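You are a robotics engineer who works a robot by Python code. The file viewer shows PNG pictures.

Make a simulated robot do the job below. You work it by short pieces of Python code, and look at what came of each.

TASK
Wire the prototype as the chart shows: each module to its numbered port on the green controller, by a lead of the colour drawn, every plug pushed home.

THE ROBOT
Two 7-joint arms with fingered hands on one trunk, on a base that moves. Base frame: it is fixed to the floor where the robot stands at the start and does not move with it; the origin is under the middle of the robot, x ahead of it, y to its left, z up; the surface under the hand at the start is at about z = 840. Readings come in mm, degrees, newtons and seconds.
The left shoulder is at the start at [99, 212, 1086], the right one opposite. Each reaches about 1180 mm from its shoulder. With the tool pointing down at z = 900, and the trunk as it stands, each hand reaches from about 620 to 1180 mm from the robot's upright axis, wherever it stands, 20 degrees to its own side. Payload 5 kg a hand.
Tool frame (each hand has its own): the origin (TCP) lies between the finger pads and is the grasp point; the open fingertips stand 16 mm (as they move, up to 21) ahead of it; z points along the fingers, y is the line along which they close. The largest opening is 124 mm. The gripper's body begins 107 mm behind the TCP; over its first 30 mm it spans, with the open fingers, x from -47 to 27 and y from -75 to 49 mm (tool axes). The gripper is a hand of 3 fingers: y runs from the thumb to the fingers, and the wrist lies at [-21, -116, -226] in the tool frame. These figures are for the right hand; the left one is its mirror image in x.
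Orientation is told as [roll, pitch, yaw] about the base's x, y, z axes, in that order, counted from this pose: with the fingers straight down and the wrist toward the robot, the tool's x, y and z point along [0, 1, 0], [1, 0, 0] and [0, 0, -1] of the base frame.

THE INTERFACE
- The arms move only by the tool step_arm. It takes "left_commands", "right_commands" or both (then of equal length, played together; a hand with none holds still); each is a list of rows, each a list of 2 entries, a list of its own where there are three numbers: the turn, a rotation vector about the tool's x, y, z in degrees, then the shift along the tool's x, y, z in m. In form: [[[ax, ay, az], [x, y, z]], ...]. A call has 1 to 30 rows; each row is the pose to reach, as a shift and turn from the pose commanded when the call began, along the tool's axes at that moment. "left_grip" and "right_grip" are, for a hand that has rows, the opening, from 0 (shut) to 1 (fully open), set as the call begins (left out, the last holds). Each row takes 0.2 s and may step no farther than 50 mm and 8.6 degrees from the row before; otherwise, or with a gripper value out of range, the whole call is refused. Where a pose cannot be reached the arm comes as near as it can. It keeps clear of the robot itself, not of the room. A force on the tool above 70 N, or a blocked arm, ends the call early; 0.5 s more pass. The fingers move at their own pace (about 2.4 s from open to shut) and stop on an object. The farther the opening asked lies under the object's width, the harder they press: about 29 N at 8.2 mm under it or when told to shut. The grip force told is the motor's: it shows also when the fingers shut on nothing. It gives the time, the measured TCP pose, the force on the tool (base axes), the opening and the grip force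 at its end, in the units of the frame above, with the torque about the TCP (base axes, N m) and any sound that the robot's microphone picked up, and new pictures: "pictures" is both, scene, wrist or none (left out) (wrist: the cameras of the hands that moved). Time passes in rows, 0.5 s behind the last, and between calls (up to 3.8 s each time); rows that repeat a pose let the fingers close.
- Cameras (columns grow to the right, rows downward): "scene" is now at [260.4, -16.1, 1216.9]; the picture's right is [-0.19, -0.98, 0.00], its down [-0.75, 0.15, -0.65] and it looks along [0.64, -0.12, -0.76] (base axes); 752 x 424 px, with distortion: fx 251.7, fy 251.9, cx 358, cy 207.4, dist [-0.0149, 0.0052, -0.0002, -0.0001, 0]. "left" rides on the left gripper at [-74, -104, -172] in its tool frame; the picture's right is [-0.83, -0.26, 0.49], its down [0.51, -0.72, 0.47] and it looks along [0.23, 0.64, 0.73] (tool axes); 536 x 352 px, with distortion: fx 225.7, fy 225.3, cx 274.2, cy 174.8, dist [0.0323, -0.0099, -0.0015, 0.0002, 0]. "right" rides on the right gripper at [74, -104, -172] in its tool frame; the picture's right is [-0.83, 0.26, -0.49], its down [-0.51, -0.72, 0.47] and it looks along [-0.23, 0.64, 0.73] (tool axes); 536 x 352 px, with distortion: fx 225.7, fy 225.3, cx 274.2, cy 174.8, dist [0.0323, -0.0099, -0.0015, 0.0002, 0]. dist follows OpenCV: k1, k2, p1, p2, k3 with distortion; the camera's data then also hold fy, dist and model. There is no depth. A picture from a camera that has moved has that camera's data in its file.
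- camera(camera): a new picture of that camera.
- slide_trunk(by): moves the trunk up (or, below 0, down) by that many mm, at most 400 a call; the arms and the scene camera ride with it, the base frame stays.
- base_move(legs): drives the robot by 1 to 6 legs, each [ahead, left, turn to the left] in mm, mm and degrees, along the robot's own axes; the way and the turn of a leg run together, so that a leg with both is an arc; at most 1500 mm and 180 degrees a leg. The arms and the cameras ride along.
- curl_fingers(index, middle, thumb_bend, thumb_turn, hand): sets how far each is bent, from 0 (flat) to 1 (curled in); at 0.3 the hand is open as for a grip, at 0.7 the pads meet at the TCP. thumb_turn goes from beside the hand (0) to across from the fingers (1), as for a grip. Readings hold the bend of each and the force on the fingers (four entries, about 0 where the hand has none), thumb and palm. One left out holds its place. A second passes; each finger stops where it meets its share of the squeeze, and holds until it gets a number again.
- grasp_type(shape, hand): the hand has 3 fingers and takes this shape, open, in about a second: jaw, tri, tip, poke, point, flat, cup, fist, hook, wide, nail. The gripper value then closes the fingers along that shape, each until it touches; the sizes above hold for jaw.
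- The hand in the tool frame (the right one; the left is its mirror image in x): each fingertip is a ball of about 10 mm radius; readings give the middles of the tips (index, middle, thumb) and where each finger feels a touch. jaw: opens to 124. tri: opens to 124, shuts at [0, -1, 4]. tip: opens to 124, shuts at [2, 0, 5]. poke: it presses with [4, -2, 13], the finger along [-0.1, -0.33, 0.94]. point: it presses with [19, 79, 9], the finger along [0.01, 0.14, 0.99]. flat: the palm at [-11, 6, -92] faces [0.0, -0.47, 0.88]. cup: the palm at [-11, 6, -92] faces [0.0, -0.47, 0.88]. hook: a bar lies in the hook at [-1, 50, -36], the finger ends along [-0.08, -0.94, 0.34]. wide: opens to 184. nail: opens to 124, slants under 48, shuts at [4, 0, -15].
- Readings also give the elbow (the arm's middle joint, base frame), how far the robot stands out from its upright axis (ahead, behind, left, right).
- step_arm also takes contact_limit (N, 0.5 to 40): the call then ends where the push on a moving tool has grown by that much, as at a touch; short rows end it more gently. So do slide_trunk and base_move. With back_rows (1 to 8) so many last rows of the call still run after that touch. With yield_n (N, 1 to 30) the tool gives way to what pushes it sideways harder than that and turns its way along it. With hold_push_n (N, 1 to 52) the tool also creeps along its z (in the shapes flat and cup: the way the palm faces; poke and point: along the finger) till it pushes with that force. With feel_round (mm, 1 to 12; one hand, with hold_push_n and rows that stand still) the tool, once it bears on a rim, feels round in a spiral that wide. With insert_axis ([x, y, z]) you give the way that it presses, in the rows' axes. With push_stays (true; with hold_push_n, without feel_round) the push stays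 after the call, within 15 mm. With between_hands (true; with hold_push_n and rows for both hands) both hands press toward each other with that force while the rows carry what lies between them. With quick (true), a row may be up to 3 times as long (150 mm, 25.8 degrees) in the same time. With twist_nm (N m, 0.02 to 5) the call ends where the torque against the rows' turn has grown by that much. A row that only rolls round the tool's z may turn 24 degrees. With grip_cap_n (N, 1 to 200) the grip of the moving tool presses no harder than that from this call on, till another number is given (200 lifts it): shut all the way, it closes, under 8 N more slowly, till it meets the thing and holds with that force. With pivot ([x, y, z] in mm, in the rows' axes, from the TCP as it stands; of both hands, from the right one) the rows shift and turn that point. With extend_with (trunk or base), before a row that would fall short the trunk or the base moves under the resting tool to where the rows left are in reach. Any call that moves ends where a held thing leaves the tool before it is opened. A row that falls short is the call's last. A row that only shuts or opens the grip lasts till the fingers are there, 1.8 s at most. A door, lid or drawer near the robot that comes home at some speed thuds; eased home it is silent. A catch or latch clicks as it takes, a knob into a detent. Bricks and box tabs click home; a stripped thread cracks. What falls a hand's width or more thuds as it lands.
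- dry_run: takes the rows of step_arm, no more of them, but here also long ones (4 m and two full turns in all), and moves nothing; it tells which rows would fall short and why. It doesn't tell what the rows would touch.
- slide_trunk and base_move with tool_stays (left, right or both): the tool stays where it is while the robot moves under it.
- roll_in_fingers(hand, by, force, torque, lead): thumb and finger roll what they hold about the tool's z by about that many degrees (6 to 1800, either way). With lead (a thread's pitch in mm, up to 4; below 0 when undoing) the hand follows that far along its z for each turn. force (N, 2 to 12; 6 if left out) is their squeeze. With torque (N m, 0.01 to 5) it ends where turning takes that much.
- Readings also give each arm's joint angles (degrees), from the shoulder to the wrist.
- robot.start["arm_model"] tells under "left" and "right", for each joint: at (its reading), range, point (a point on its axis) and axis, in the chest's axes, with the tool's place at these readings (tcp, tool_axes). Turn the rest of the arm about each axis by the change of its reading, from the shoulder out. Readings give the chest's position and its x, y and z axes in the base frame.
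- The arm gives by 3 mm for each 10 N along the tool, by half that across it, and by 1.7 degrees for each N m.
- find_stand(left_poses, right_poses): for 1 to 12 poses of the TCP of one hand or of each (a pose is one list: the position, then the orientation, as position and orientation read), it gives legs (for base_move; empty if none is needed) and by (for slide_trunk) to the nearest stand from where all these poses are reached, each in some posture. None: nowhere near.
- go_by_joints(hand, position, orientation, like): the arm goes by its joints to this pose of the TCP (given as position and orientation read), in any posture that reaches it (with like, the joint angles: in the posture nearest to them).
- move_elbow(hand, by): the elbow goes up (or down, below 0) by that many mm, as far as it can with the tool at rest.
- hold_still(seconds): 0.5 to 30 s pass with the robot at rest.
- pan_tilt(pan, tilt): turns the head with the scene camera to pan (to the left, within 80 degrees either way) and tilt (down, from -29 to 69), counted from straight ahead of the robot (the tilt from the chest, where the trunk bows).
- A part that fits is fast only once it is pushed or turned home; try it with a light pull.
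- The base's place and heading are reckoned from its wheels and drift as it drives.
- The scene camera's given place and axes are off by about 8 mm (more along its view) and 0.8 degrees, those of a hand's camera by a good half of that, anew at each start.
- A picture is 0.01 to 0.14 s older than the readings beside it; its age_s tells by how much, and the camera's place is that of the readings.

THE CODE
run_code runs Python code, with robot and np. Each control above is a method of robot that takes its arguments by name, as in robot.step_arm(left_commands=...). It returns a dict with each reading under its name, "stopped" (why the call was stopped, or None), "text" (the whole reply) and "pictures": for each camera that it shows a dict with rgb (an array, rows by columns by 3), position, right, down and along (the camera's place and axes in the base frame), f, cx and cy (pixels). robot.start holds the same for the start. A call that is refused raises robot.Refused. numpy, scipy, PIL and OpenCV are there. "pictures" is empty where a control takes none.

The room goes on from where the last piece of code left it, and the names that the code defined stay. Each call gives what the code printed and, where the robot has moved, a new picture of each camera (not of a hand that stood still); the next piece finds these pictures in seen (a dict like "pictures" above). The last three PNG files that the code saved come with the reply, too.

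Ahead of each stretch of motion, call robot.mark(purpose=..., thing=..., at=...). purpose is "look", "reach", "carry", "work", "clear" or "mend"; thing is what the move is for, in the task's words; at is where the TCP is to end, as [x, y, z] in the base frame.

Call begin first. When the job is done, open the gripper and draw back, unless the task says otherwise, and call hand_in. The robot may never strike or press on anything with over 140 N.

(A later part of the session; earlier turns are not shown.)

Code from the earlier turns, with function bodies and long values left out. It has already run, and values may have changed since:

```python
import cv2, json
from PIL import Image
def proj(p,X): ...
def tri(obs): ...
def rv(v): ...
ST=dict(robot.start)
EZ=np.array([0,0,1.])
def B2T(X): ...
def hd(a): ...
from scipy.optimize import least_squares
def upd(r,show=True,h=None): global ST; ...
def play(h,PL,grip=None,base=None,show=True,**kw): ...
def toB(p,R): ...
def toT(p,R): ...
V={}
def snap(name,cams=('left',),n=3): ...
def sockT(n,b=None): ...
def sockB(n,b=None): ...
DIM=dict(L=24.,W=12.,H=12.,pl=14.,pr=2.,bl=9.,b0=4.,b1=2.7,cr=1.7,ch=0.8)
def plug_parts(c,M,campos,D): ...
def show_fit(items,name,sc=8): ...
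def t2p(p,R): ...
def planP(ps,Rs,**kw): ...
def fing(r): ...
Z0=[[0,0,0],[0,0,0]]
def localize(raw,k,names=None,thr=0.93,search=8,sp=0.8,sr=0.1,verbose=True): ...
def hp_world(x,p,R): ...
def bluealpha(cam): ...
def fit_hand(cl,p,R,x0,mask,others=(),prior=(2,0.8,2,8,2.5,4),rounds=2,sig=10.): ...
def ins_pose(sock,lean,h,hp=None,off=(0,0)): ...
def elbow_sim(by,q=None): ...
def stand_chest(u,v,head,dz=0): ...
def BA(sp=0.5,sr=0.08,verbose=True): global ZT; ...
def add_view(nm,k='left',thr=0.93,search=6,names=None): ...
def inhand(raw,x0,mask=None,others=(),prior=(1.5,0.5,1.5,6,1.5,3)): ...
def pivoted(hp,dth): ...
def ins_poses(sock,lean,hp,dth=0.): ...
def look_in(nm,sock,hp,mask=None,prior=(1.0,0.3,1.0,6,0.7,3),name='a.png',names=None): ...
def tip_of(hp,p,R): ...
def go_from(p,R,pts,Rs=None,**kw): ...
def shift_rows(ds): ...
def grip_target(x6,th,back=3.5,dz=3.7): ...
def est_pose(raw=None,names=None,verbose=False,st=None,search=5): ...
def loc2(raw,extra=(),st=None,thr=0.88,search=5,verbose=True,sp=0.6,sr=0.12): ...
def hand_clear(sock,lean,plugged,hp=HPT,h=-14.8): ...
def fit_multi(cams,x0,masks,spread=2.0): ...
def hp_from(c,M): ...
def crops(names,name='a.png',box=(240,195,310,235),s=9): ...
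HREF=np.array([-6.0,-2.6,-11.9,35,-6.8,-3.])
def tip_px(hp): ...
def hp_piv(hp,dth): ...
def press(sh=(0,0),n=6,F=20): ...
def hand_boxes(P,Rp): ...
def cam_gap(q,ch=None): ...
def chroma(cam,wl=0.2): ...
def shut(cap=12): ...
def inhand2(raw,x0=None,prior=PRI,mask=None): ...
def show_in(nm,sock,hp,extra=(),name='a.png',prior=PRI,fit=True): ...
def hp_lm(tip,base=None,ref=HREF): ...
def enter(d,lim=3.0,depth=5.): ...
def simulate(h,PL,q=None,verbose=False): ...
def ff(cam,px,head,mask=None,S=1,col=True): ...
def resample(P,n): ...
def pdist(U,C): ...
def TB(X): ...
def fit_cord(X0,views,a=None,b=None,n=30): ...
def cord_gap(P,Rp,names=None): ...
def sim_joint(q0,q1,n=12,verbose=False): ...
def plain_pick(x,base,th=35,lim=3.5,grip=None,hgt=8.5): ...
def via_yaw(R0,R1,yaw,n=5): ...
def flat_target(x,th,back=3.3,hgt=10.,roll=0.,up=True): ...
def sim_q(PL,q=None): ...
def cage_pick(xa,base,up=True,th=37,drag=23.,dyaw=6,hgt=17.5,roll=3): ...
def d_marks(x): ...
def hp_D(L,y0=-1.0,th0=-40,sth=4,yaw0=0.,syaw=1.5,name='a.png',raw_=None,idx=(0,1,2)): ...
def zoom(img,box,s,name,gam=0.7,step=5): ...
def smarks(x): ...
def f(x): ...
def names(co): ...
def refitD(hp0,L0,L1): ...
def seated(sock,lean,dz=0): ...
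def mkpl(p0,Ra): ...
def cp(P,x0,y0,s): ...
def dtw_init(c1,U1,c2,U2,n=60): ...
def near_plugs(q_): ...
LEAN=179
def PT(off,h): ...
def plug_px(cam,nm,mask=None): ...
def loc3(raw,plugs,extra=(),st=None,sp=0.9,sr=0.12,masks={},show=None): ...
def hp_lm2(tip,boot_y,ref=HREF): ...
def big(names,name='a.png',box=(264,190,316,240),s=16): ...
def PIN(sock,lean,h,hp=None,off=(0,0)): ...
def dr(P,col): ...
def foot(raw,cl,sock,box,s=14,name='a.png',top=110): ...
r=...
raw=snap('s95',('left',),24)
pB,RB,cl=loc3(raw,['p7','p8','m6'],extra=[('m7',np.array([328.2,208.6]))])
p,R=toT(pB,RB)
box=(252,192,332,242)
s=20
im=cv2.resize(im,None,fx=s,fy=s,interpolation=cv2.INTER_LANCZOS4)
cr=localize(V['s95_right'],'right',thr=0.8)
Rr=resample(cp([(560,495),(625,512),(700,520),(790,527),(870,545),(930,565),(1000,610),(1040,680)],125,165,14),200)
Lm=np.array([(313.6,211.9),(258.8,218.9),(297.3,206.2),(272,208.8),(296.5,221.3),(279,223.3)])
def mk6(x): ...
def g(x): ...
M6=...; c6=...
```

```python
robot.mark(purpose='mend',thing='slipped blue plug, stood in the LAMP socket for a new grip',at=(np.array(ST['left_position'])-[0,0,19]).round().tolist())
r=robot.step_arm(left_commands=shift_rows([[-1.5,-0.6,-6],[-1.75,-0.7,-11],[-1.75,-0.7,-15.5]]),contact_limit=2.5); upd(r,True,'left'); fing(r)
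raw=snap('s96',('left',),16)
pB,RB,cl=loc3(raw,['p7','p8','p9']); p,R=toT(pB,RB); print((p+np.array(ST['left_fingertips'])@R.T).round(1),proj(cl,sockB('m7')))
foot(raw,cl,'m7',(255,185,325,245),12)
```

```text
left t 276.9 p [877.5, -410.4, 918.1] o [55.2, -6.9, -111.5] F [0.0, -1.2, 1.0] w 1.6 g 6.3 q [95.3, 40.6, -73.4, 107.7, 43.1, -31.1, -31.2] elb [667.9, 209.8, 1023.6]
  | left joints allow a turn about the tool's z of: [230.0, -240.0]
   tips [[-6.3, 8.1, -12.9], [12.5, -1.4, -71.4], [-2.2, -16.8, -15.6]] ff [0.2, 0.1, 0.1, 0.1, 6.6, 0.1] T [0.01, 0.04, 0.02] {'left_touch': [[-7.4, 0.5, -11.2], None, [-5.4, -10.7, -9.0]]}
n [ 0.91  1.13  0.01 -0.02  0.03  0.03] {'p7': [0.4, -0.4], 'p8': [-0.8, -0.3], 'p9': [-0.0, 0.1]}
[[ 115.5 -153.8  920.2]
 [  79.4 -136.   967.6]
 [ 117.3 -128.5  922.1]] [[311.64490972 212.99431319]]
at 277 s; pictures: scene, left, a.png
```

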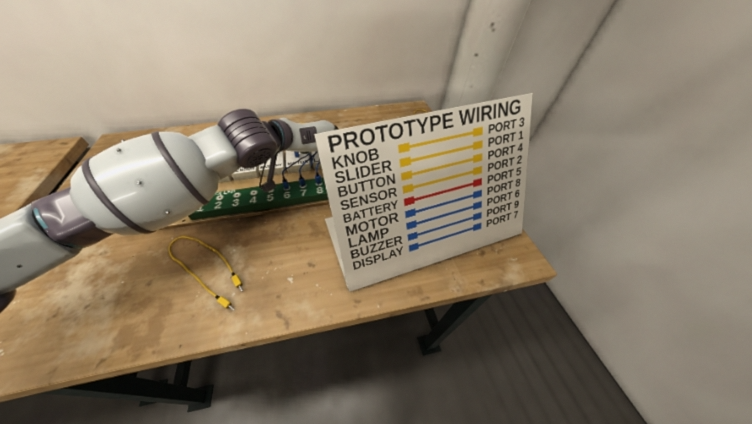

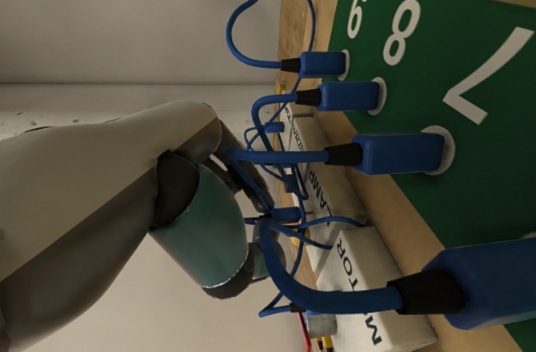

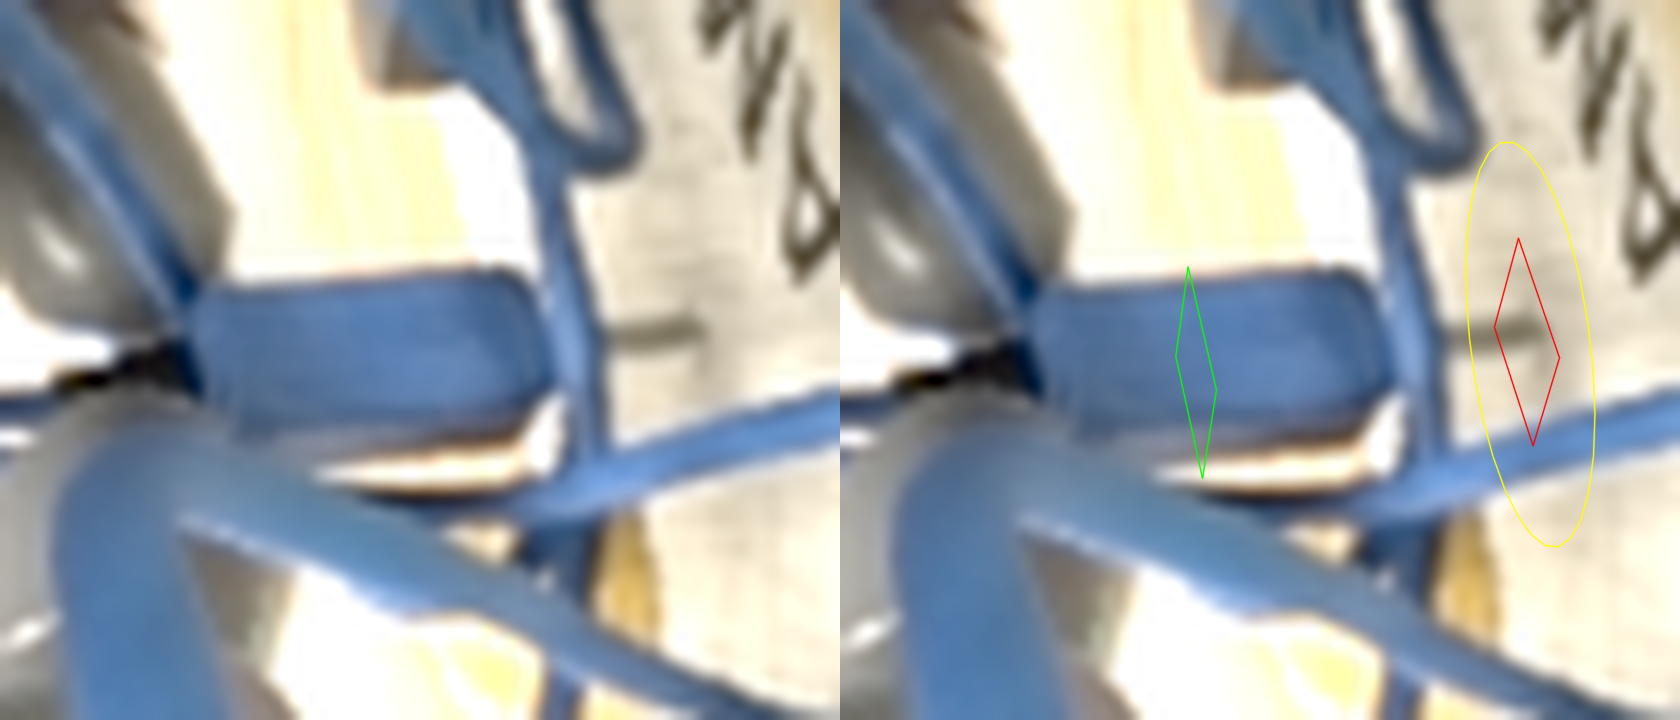

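```python
r=robot.step_arm(left_commands=shift_rows([[0.8,-1,-2],[1.6,-2,-4],[2.2,-2.6,-6]]),contact_limit=4.5); upd(r,True,'left'); fing(r)
raw=snap('s97',('left',),16)
pB,RB,cl=loc3(raw,['p7','p8','p9']); p,R=toT(pB,RB); print((p+np.array(ST['left_fingertips'])@R.T).round(1),proj(cl,sockB('m7')))
foot(raw,cl,'m7',(250,185,320,245),12)
```

```text
left t 278.4 p [878.4, -411.6, 914.3] o [55.2, -6.9, -111.5] F [0.9, -0.9, 0.6] w 0.5 g 12.1 q [95.1, 40.3, -73.5, 107.3, 42.8, -31.0, -31.3] elb [669.3, 202.3, 1020.9]
STOPPED: stopped in row 3 (left hand): the force on the tool changed by as much as was asked; the commanded pose now lies on the row's line, as far along as the tool got
  | left joints allow a turn about the tool's z of: [230.0, -250.0] | stopped in row 3 (left hand): the force on the tool changed by as much as was asked; the commanded pose now lies on the row's line, as far along as the tool got
   tips [[-6.3, 8.1, -12.9], [12.5, -1.4, -71.4], [-2.3, -16.8, -14.6]] ff [0.2, 0.0, 0.1, 0.0, 11.4, 0.0] T [0.02, -0.03, -0.03] {'left_touch': [None, None, [-7.8, -11.2, -6.6]]}
n [ 0.05  0.93  0.14 -0.01  0.01  0.02] {'p7': [0.7, -0.7], 'p8': [-0.7, -0.1], 'p9': [0.1, 0.2]}
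[[ 116.8 -155.4  916.9]
 [  80.7 -137.8  964.3]
 [ 119.4 -130.3  918.1]] [[308.78567379 213.93244635]]
at 278 s; pictures: scene, left, a.png
```

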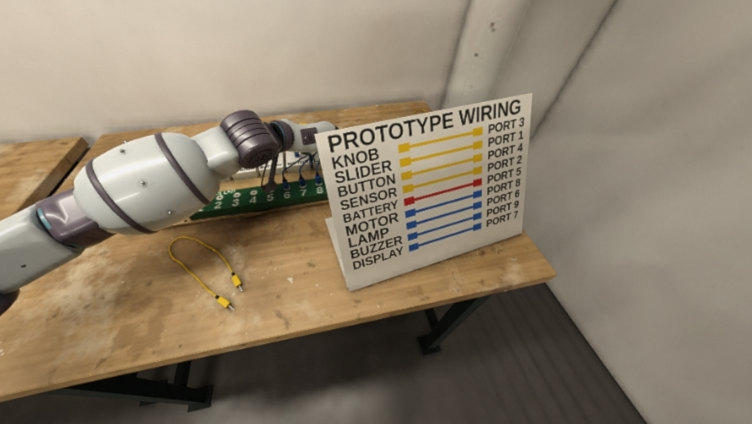

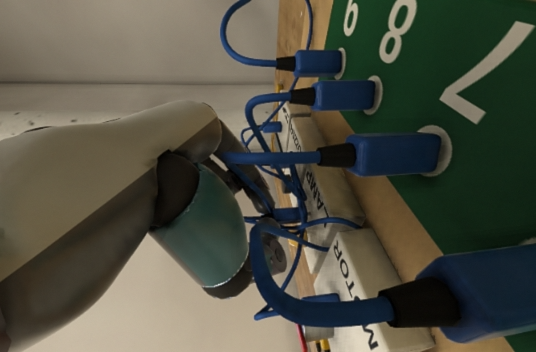

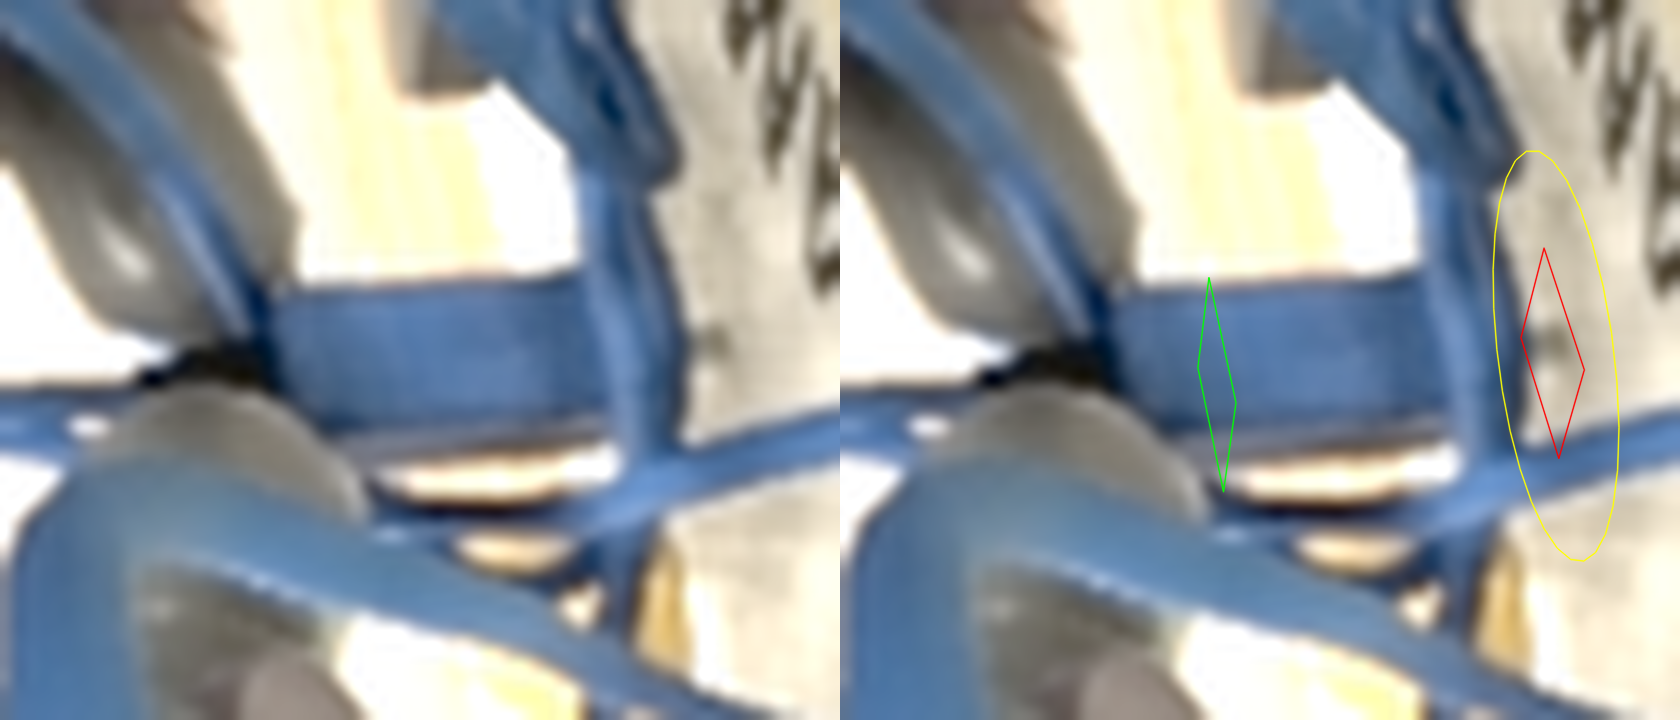

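```python
r=robot.step_arm(left_commands=[Z0],left_grip=18/124); upd(r,True,'left'); fing(r)
raw=snap('s98',('left',),12)
pB,RB,cl=loc3(raw,['p7','p8','p9']); p,R=toT(pB,RB); print((p+np.array(ST['left_fingertips'])@R.T).round(1),proj(cl,sockB('m7')))
foot(raw,cl,'m7',(240,175,320,245),11)
```

```text
left t 279.5 p [878.4, -411.5, 914.2] o [55.2, -6.9, -111.5] F [0.2, 0.0, -0.8] w 19.7 g 0.0 q [95.1, 40.3, -73.5, 107.3, 42.8, -30.9, -31.3] elb [666.9, 206.0, 1018.0]
  | left joints allow a turn about the tool's z of: [230.0, -250.0]
   tips [[-4.7, 20.5, -15.1], [12.4, -4.0, -56.9], [-2.8, -20.5, -17.2]] ff [0.0, 0.1, 0.1, 0.1, 0.0, 0.0] T [-0.03, 0.0, -0.01] {}
n [ 0.09  0.9   0.14 -0.01  0.01  0.02] {'p7': [0.7, -0.6], 'p8': [-0.7, -0.1], 'p9': [0.1, 0.2]}
[[ 115.1 -167.3  920.8]
 [  92.5 -136.9  955.5]
 [ 117.1 -126.3  918.7]] [[308.64760964 213.95699503]]
at 279 s; pictures: scene, left, a.png
```

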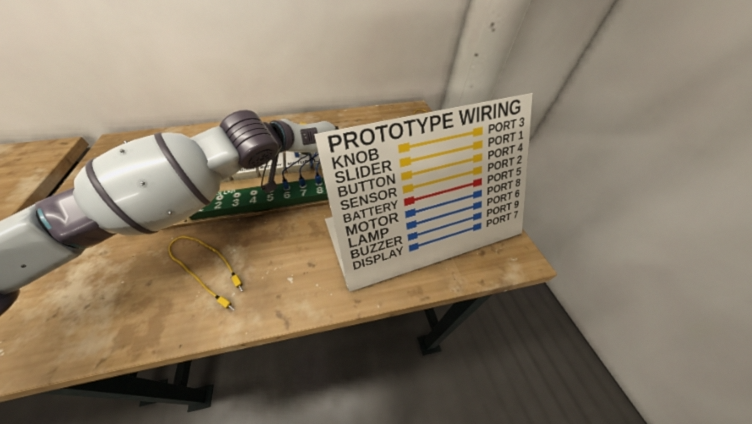

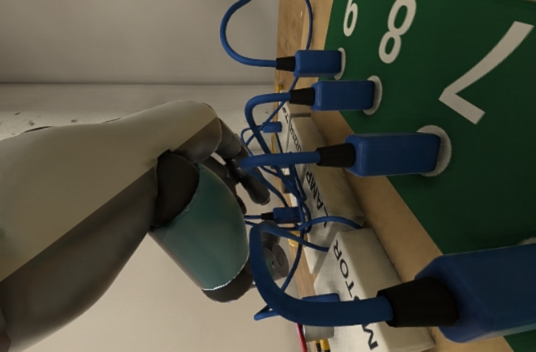

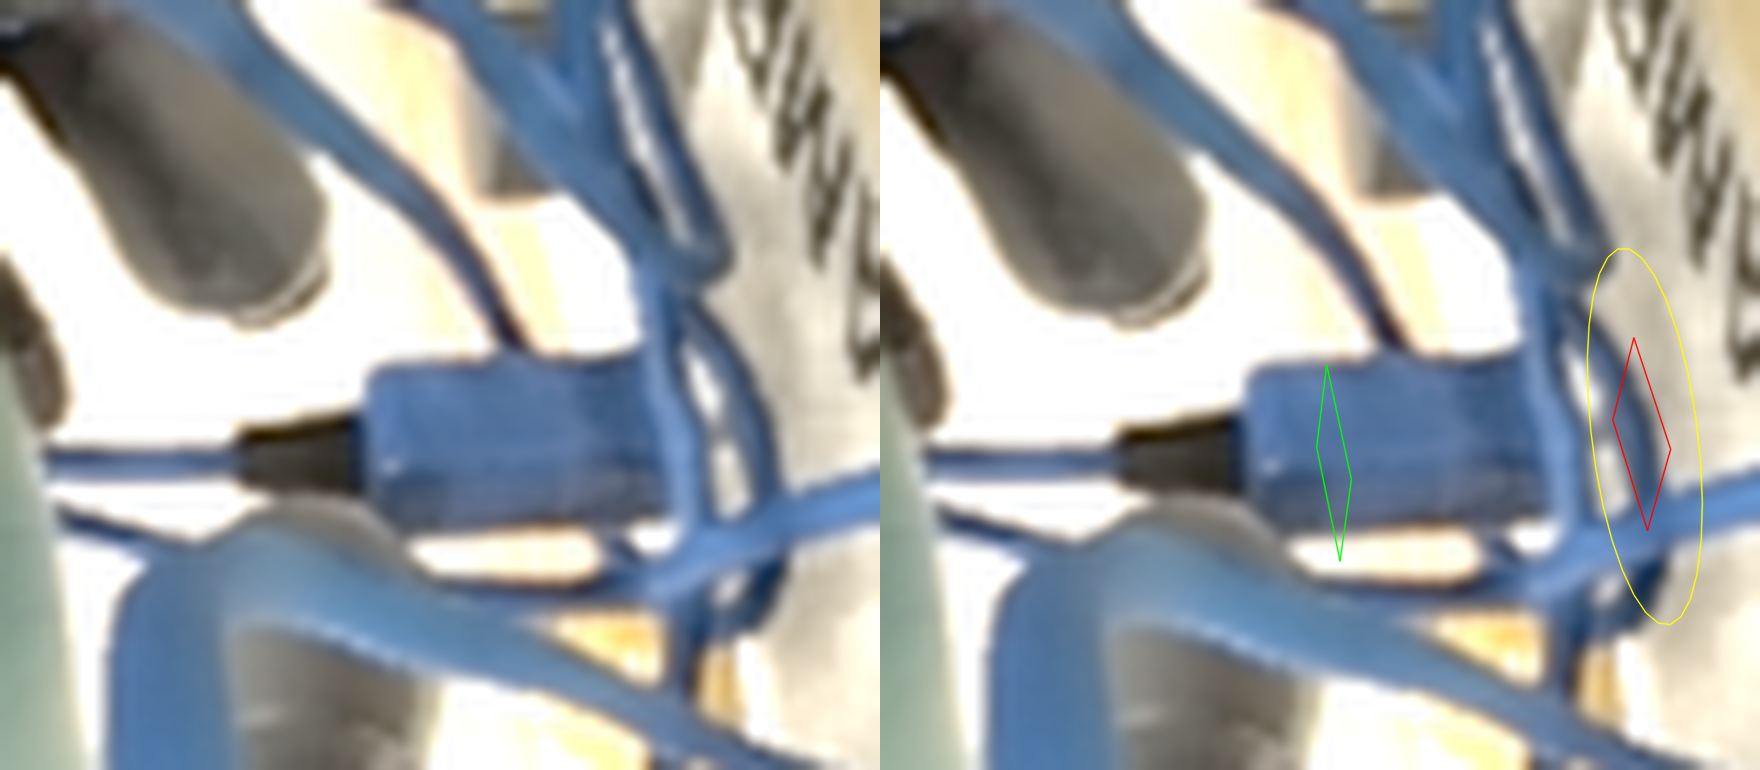

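```python
p0,Ra=t2p(p,R)
P1,R1=PIN('m7',LEAN,-7.4,HREF,(0,0.3)); print((P1-p0).round(1))
PL=planP([p0,P1+[0,0,9],P1],[Ra,R1],step=6); simulate('left',PL)
r=play('left',PL,base=(pB,RB),contact_limit=4); fing(r)
if not r['stopped']:
    r=robot.step_arm(left_commands=[Z0]*3,left_grip=0,grip_cap_n=20); upd(r,True,'left'); fing(r)
raw=snap('s99',('left',),12)
pB,RB,cl=loc3(raw,['p7','p8','p9']); p,R=toT(pB,RB); print((tip_of(HREF,p,R)-sockT('m7')).round(1))
foot(raw,cl,'m7',(238,180,308,245),12)
```

```text
[  1.6   1.4 -16.1]
n 3 q_end [ 94.  40. -74. 106.  43. -29. -32.] elbowT [-261.  375. 1016.] err 0.0002 margin 38 cam 99 jump 1 {'chart': 102, 'table': 62, 'boxes': 12, 'feat': 18, 'plugs': 12}
left t 280.6 p [880.1, -412.0, 896.6] o [54.7, -6.8, -112.0] F [0.1, 0.0, -0.1] w 20.0 g 0.1 q [94.5, 40.4, -74.4, 106.2, 43.5, -29.3, -32.5] elb [663.3, 202.4, 1016.0]
  | left joints allow a turn about the tool's z of: [230.0, -250.0]
   tips [[-4.7, 20.5, -15.1], [12.4, -4.0, -56.9], [-3.5, -20.1, -16.1]] ff [0.0, 0.1, 0.0, 0.0, 0.0, 0.0] T [0.03, -0.01, 0.01] {}
left t 282.6 p [879.9, -412.4, 896.9] o [54.7, -7.0, -111.9] F [-0.3, -2.2, 1.5] w 4.1 g 20.4 q [94.5, 40.3, -74.3, 106.3, 43.4, -29.4, -32.3] elb [666.4, 208.1, 1015.7]
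  | left joints allow a turn about the tool's z of: [230.0, -250.0]
   tips [[-6.0, 9.7, -13.8], [13.5, -4.8, -63.9], [-3.8, -17.0, -17.1]] ff [12.9, 0.1, 0.0, 0.1, 18.0, 0.1] T [-0.03, 0.03, 0.03] {'left_touch': [[-3.9, 3.2, -11.3], None, [-1.8, -9.1, -13.1]]}
n [ 0.37  0.97  0.08 -0.01  0.01  0.01] {'p7': [0.4, -0.7], 'p8': [-0.5, -0.0], 'p9': [0.0, 0.0]}
[-0.6 -0.5 -7.9]
at 283 s; pictures: scene, left, a.png
```

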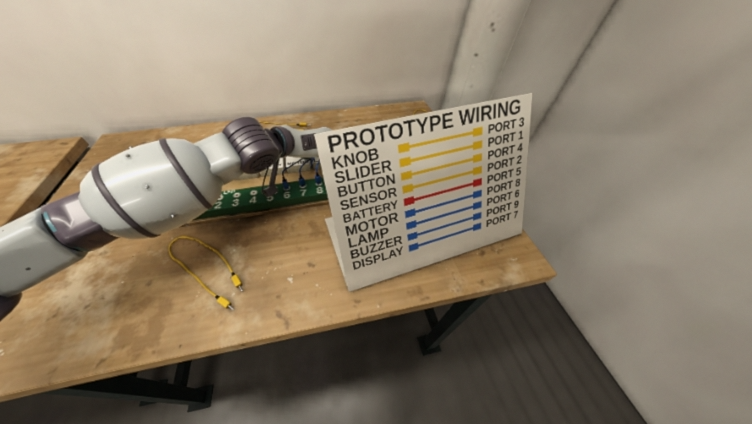

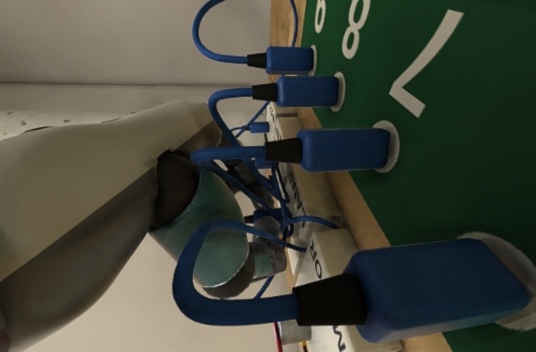

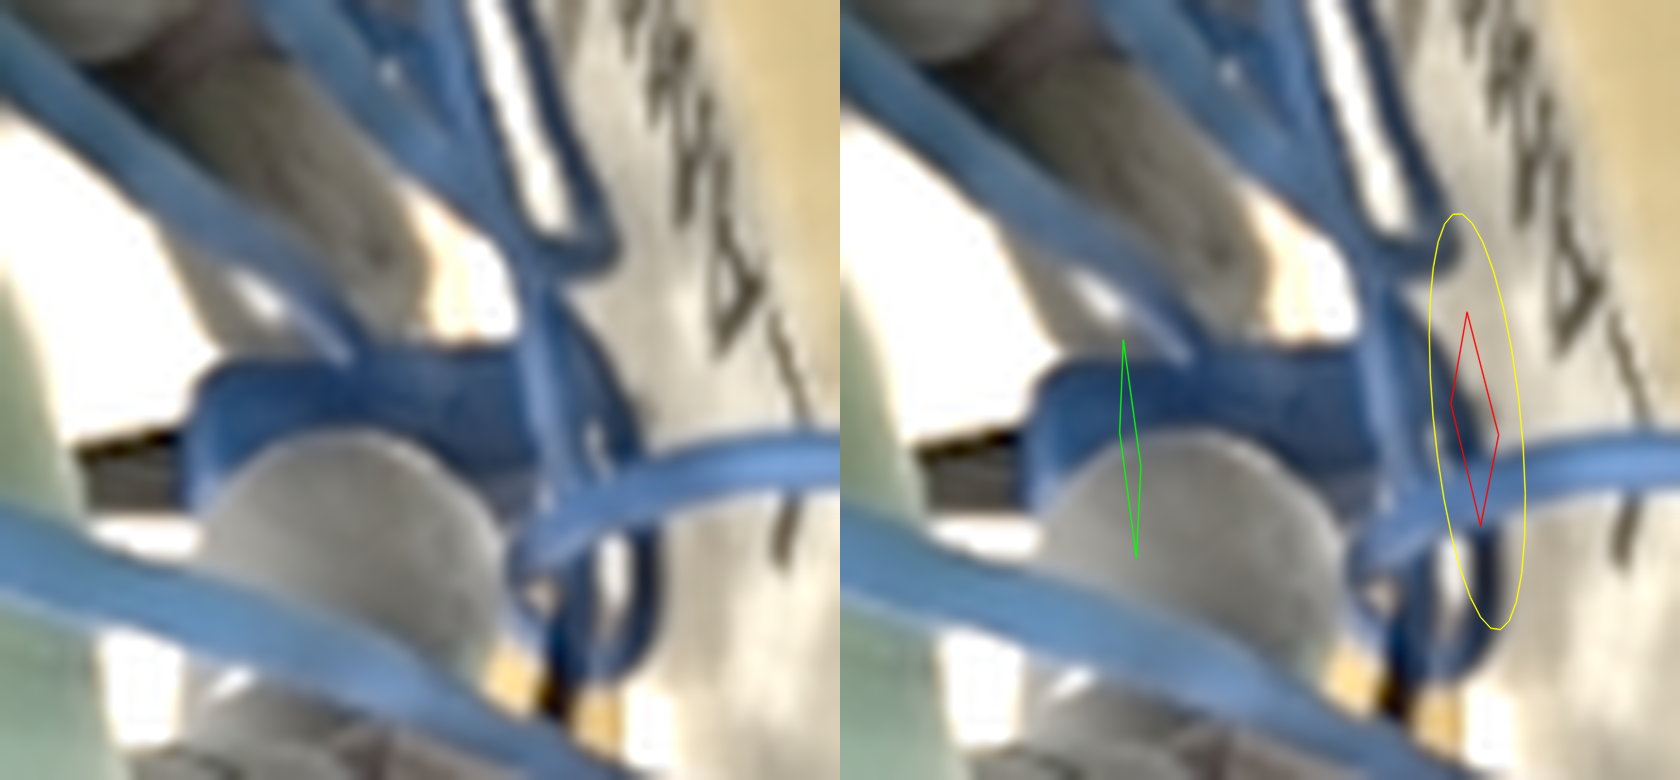

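```python
robot.mark(purpose='mend',thing='blue plug drawn out of the curl at the LAMP',at=(np.array(ST['left_position'])+[0,0,36]).round().tolist())
r=robot.step_arm(left_commands=shift_rows([[0,0.3,4],[0,0.5,10],[0,0.5,18],[0,0.5,28],[0,0.5,36]]),grip_cap_n=20); upd(r,True,'left'); fing(r)
raw=snap('s100',('left','right'),12)
pB,RB,cl=loc3(raw,['p7','p8','m6']); p,R=toT(pB,RB); print((tip_of(HREF,p,R)-sockT('m7')).round(1))
zoom(raw,(235,140,365,270),8,'a.png',step=10,gam=0.6); zoom(V['s100_right'],(125,165,205,235),14,'b.png',step=10,gam=0.9)
```

```text
left t 284.9 p [880.1, -410.8, 934.3] o [54.6, -6.9, -111.9] F [-0.4, -0.8, -0.5] w 3.4 g 20.1 q [97.4, 40.8, -73.8, 107.6, 46.5, -31.6, -32.6] elb [672.8, 207.2, 1035.7]
  | left joints allow a turn about the tool's z of: [230.0, -240.0]
   tips [[-6.9, 9.9, -12.9], [12.6, -3.1, -71.6], [-1.7, -16.0, -16.9]] ff [6.8, 0.1, 0.0, 0.0, 19.7, 0.1] T [-0.01, -0.01, -0.01] {'left_touch': [[-6.0, 3.7, -14.1], None, [-5.0, -9.2, -11.0]]}
n [ 0.95  1.12 -0.42 -0.01  0.03  0.06] {'p7': [0.2, -0.5], 'p8': [-1.0, 0.1], 'm6': [0.2, -0.1]}
[-0.7  0.6 28. ]
at 285 s; pictures: scene, left, a.png, b.png
```

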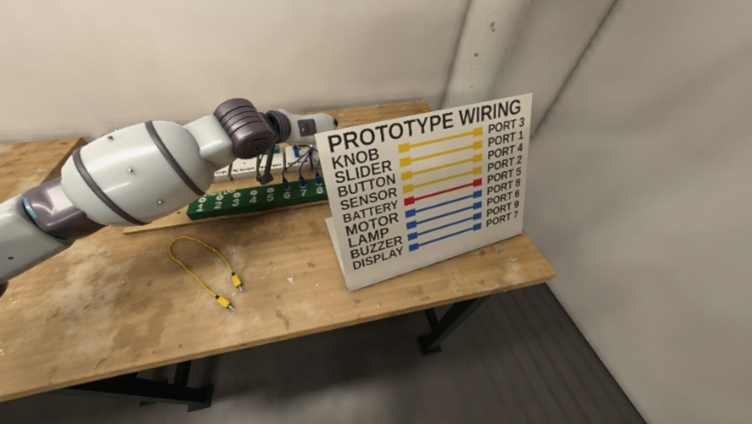

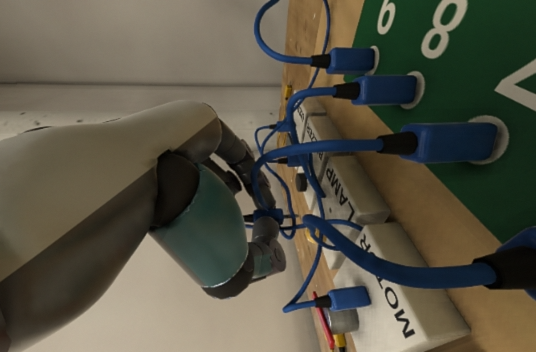

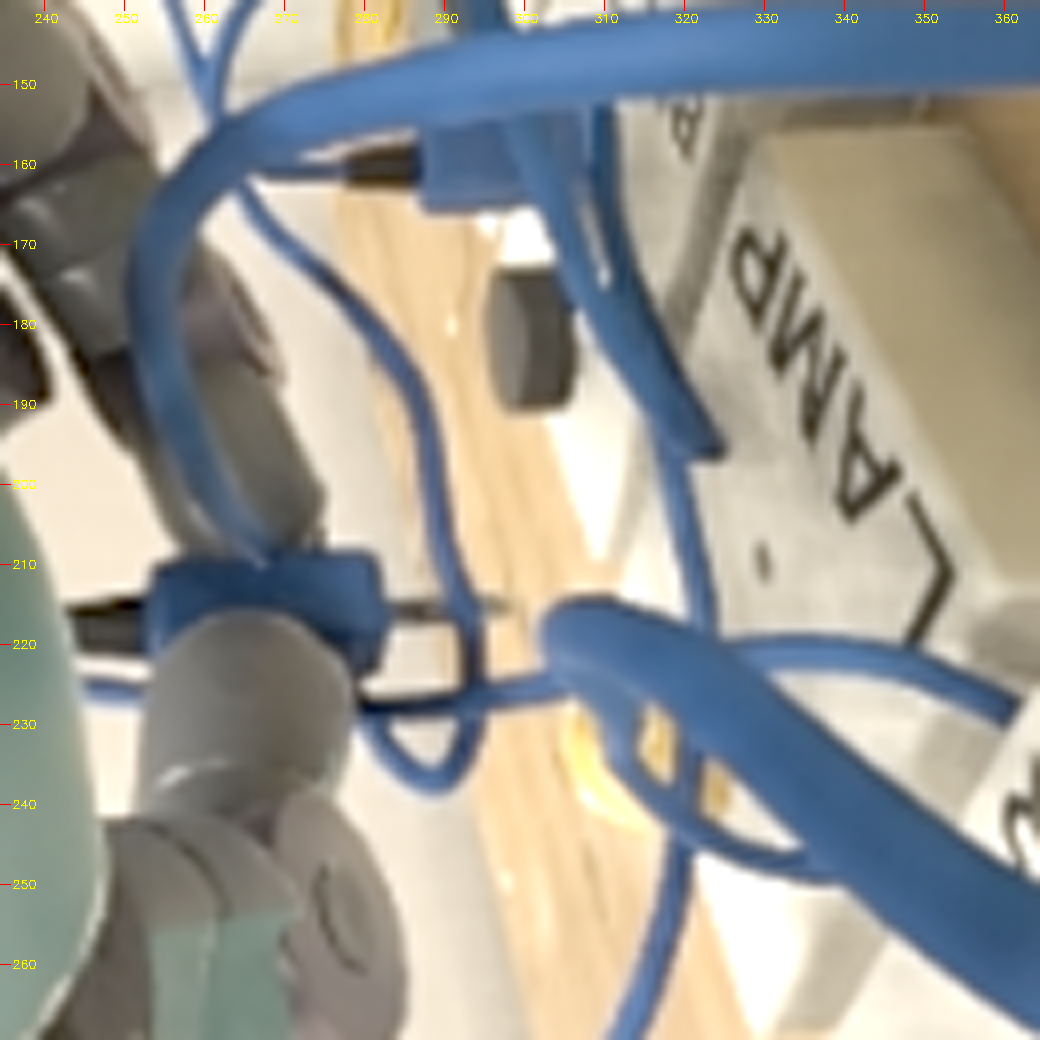

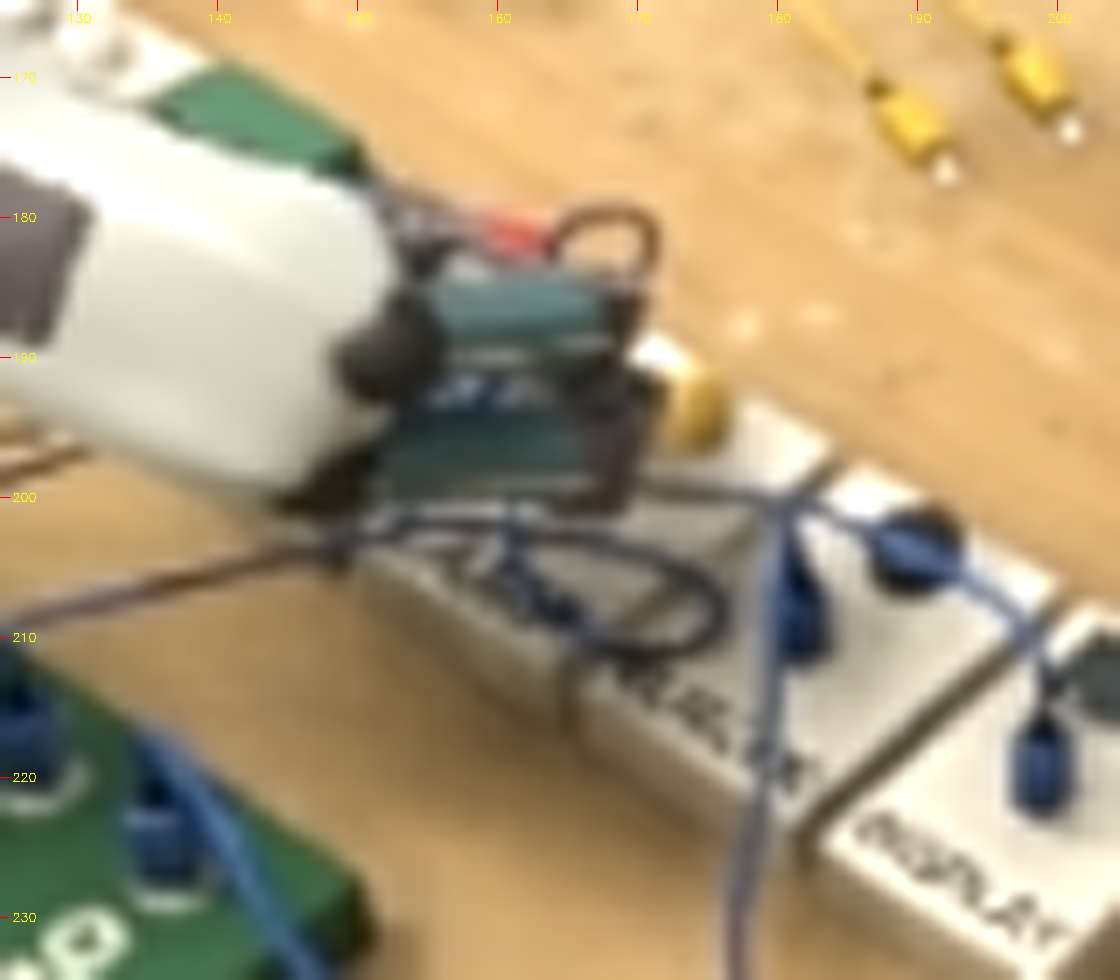

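```python
r=robot.step_arm(left_commands=shift_rows([[0,1,10],[0,3,26],[0,5,42],[0,7,56],[0,8,62]]),grip_cap_n=12); upd(r,True,'left'); fing(r)
raw=snap('s101',('left','right','scene'),10)
zoom(raw,(225,110,395,280),6,'a.png',step=10,gam=0.6); zoom(V['s101_right'],(100,145,210,235),11,'b.png',step=10,gam=0.9)
```

```text
left t 286.3 p [881.0, -405.0, 995.5] o [54.6, -6.9, -111.9] F [-0.4, 1.1, -0.4] w 2.6 g 11.9 q [102.3, 41.9, -72.8, 109.3, 52.4, -34.9, -33.7] elb [679.8, 212.7, 1070.8]
  | left joints allow a turn about the tool's z of: [230.0, -220.0]
   tips [[-5.9, 9.5, -13.0], [12.6, -3.1, -71.6], [-2.4, -17.0, -16.3]] ff [5.6, 0.0, 0.0, 0.0, 14.5, 0.0] T [0.01, 0.02, -0.01] {'left_touch': [[-5.6, 3.3, -14.1], None, [-2.9, -8.5, -11.9]]}
at 286 s; pictures: scene, left, a.png, b.png
```

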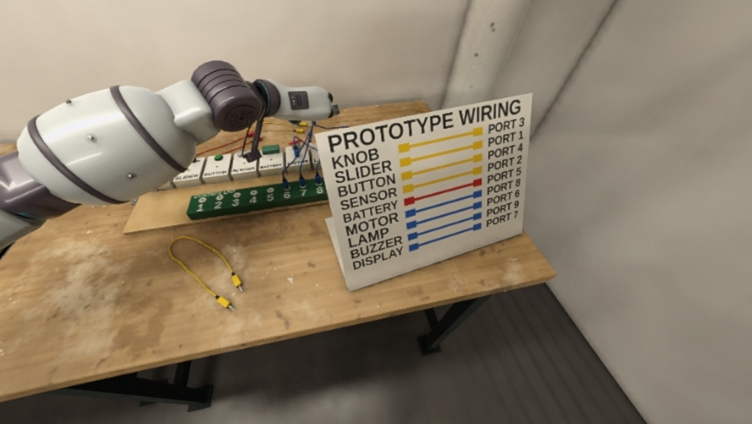

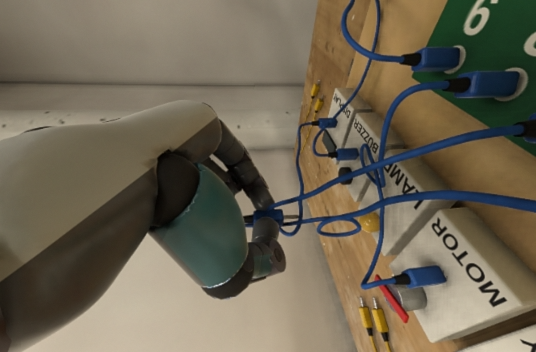

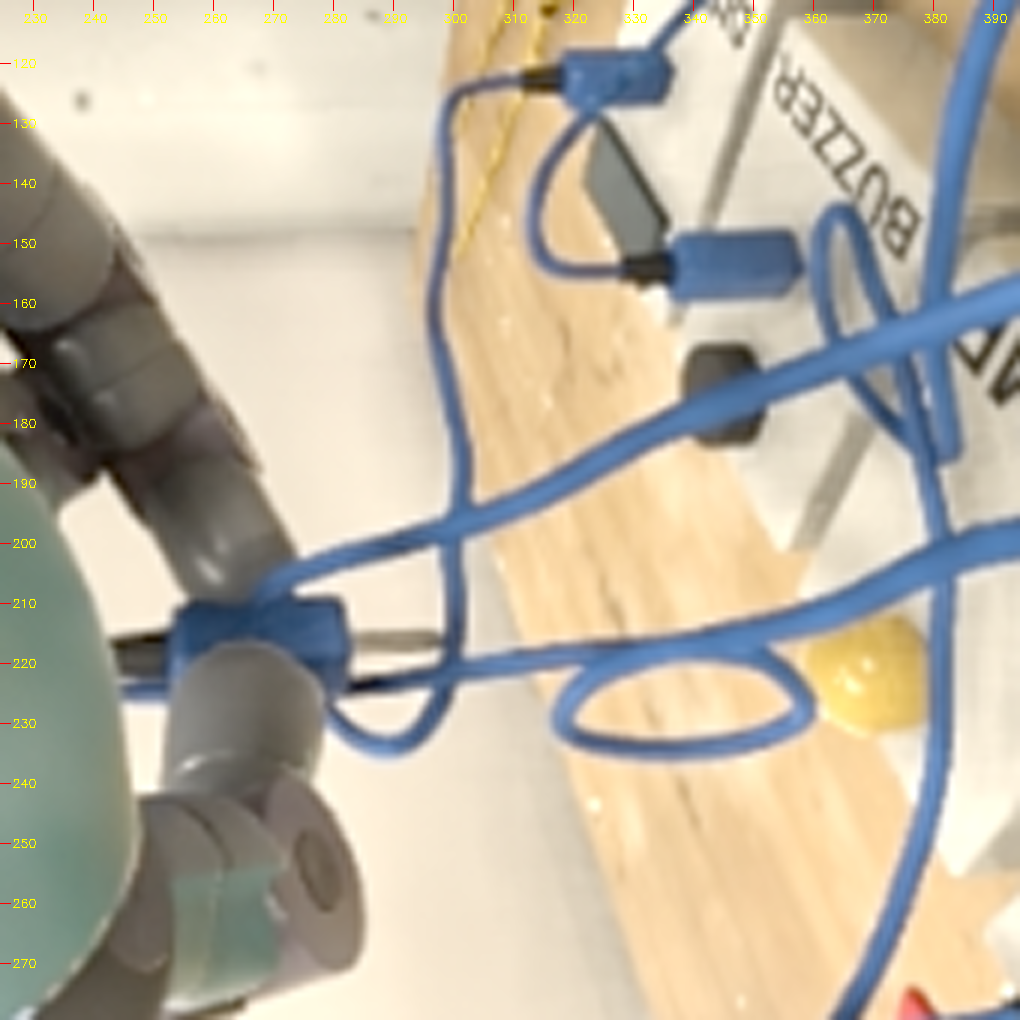

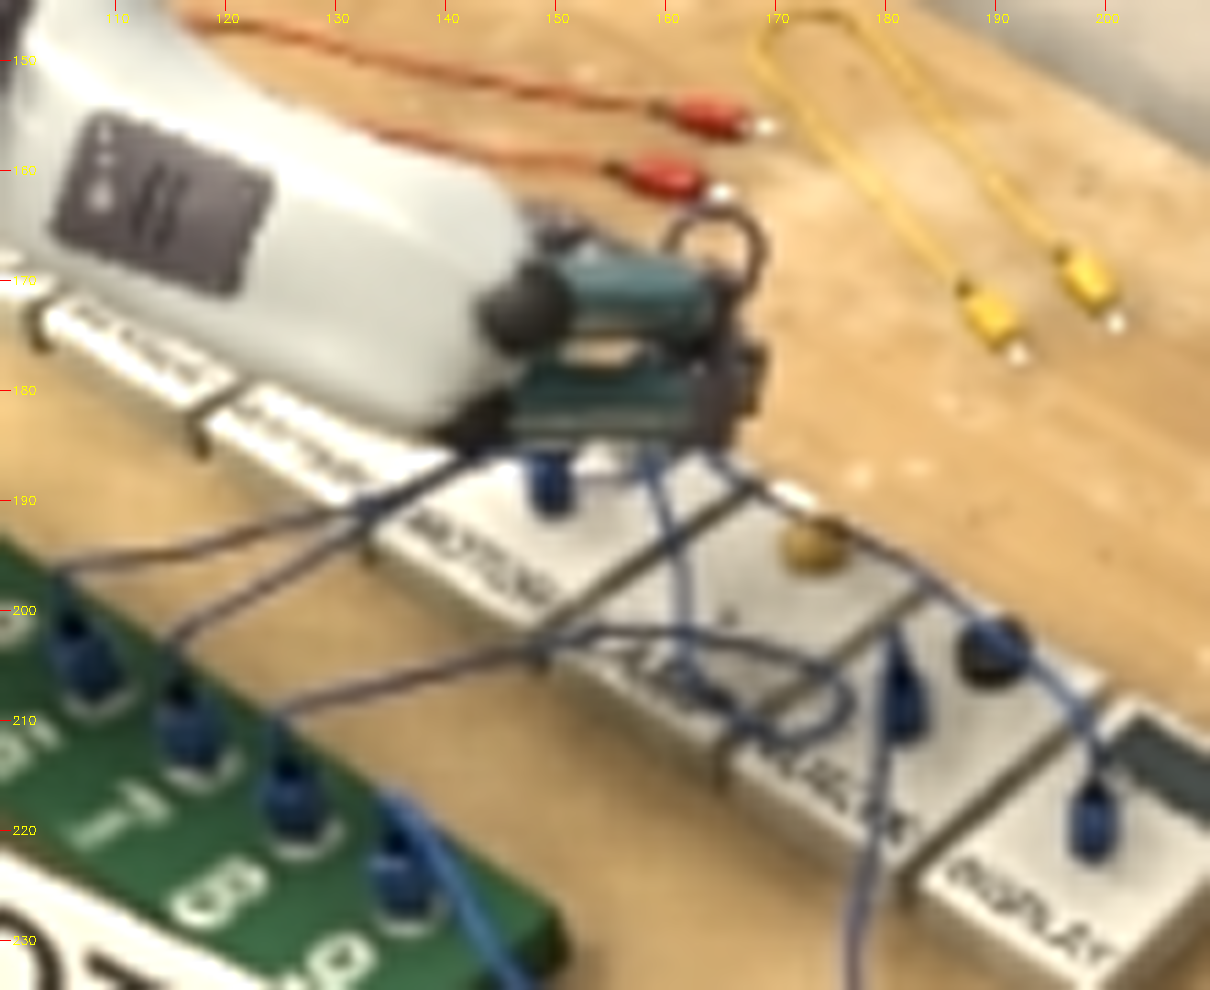

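```python
r=robot.step_arm(left_commands=shift_rows([[-4,6,4],[-10,14,9],[-16,20,12]]),contact_limit=2.5); upd(r,True,'left'); fing(r)
raw=snap('s102',('left','right'),10)
big(['s101','s102'],box=(245,180,325,250),s=10); zoom(V['s102_right'],(100,145,210,235),10,'b.png',step=10,gam=0.9)
```

```text
left t 287.9 p [872.9, -380.8, 1006.9] o [54.6, -6.9, -111.9] F [-1.0, -0.6, -0.4] w 2.8 g 12.1 q [102.6, 45.0, -72.1, 112.3, 53.9, -35.3, -33.9] elb [672.5, 234.0, 1074.4]
  | left joints allow a turn about the tool's z of: [230.0, -210.0]
   tips [[-5.9, 9.5, -13.0], [12.6, -3.1, -71.6], [-2.4, -17.0, -16.3]] ff [6.4, 0.0, 0.0, 0.1, 13.4, 0.1] T [0.0, -0.01, 0.04] {'left_touch': [[-5.4, 3.2, -14.0], None, [-4.4, -9.4, -12.3]]}
at 288 s; pictures: scene, left, a.png, b.png
```

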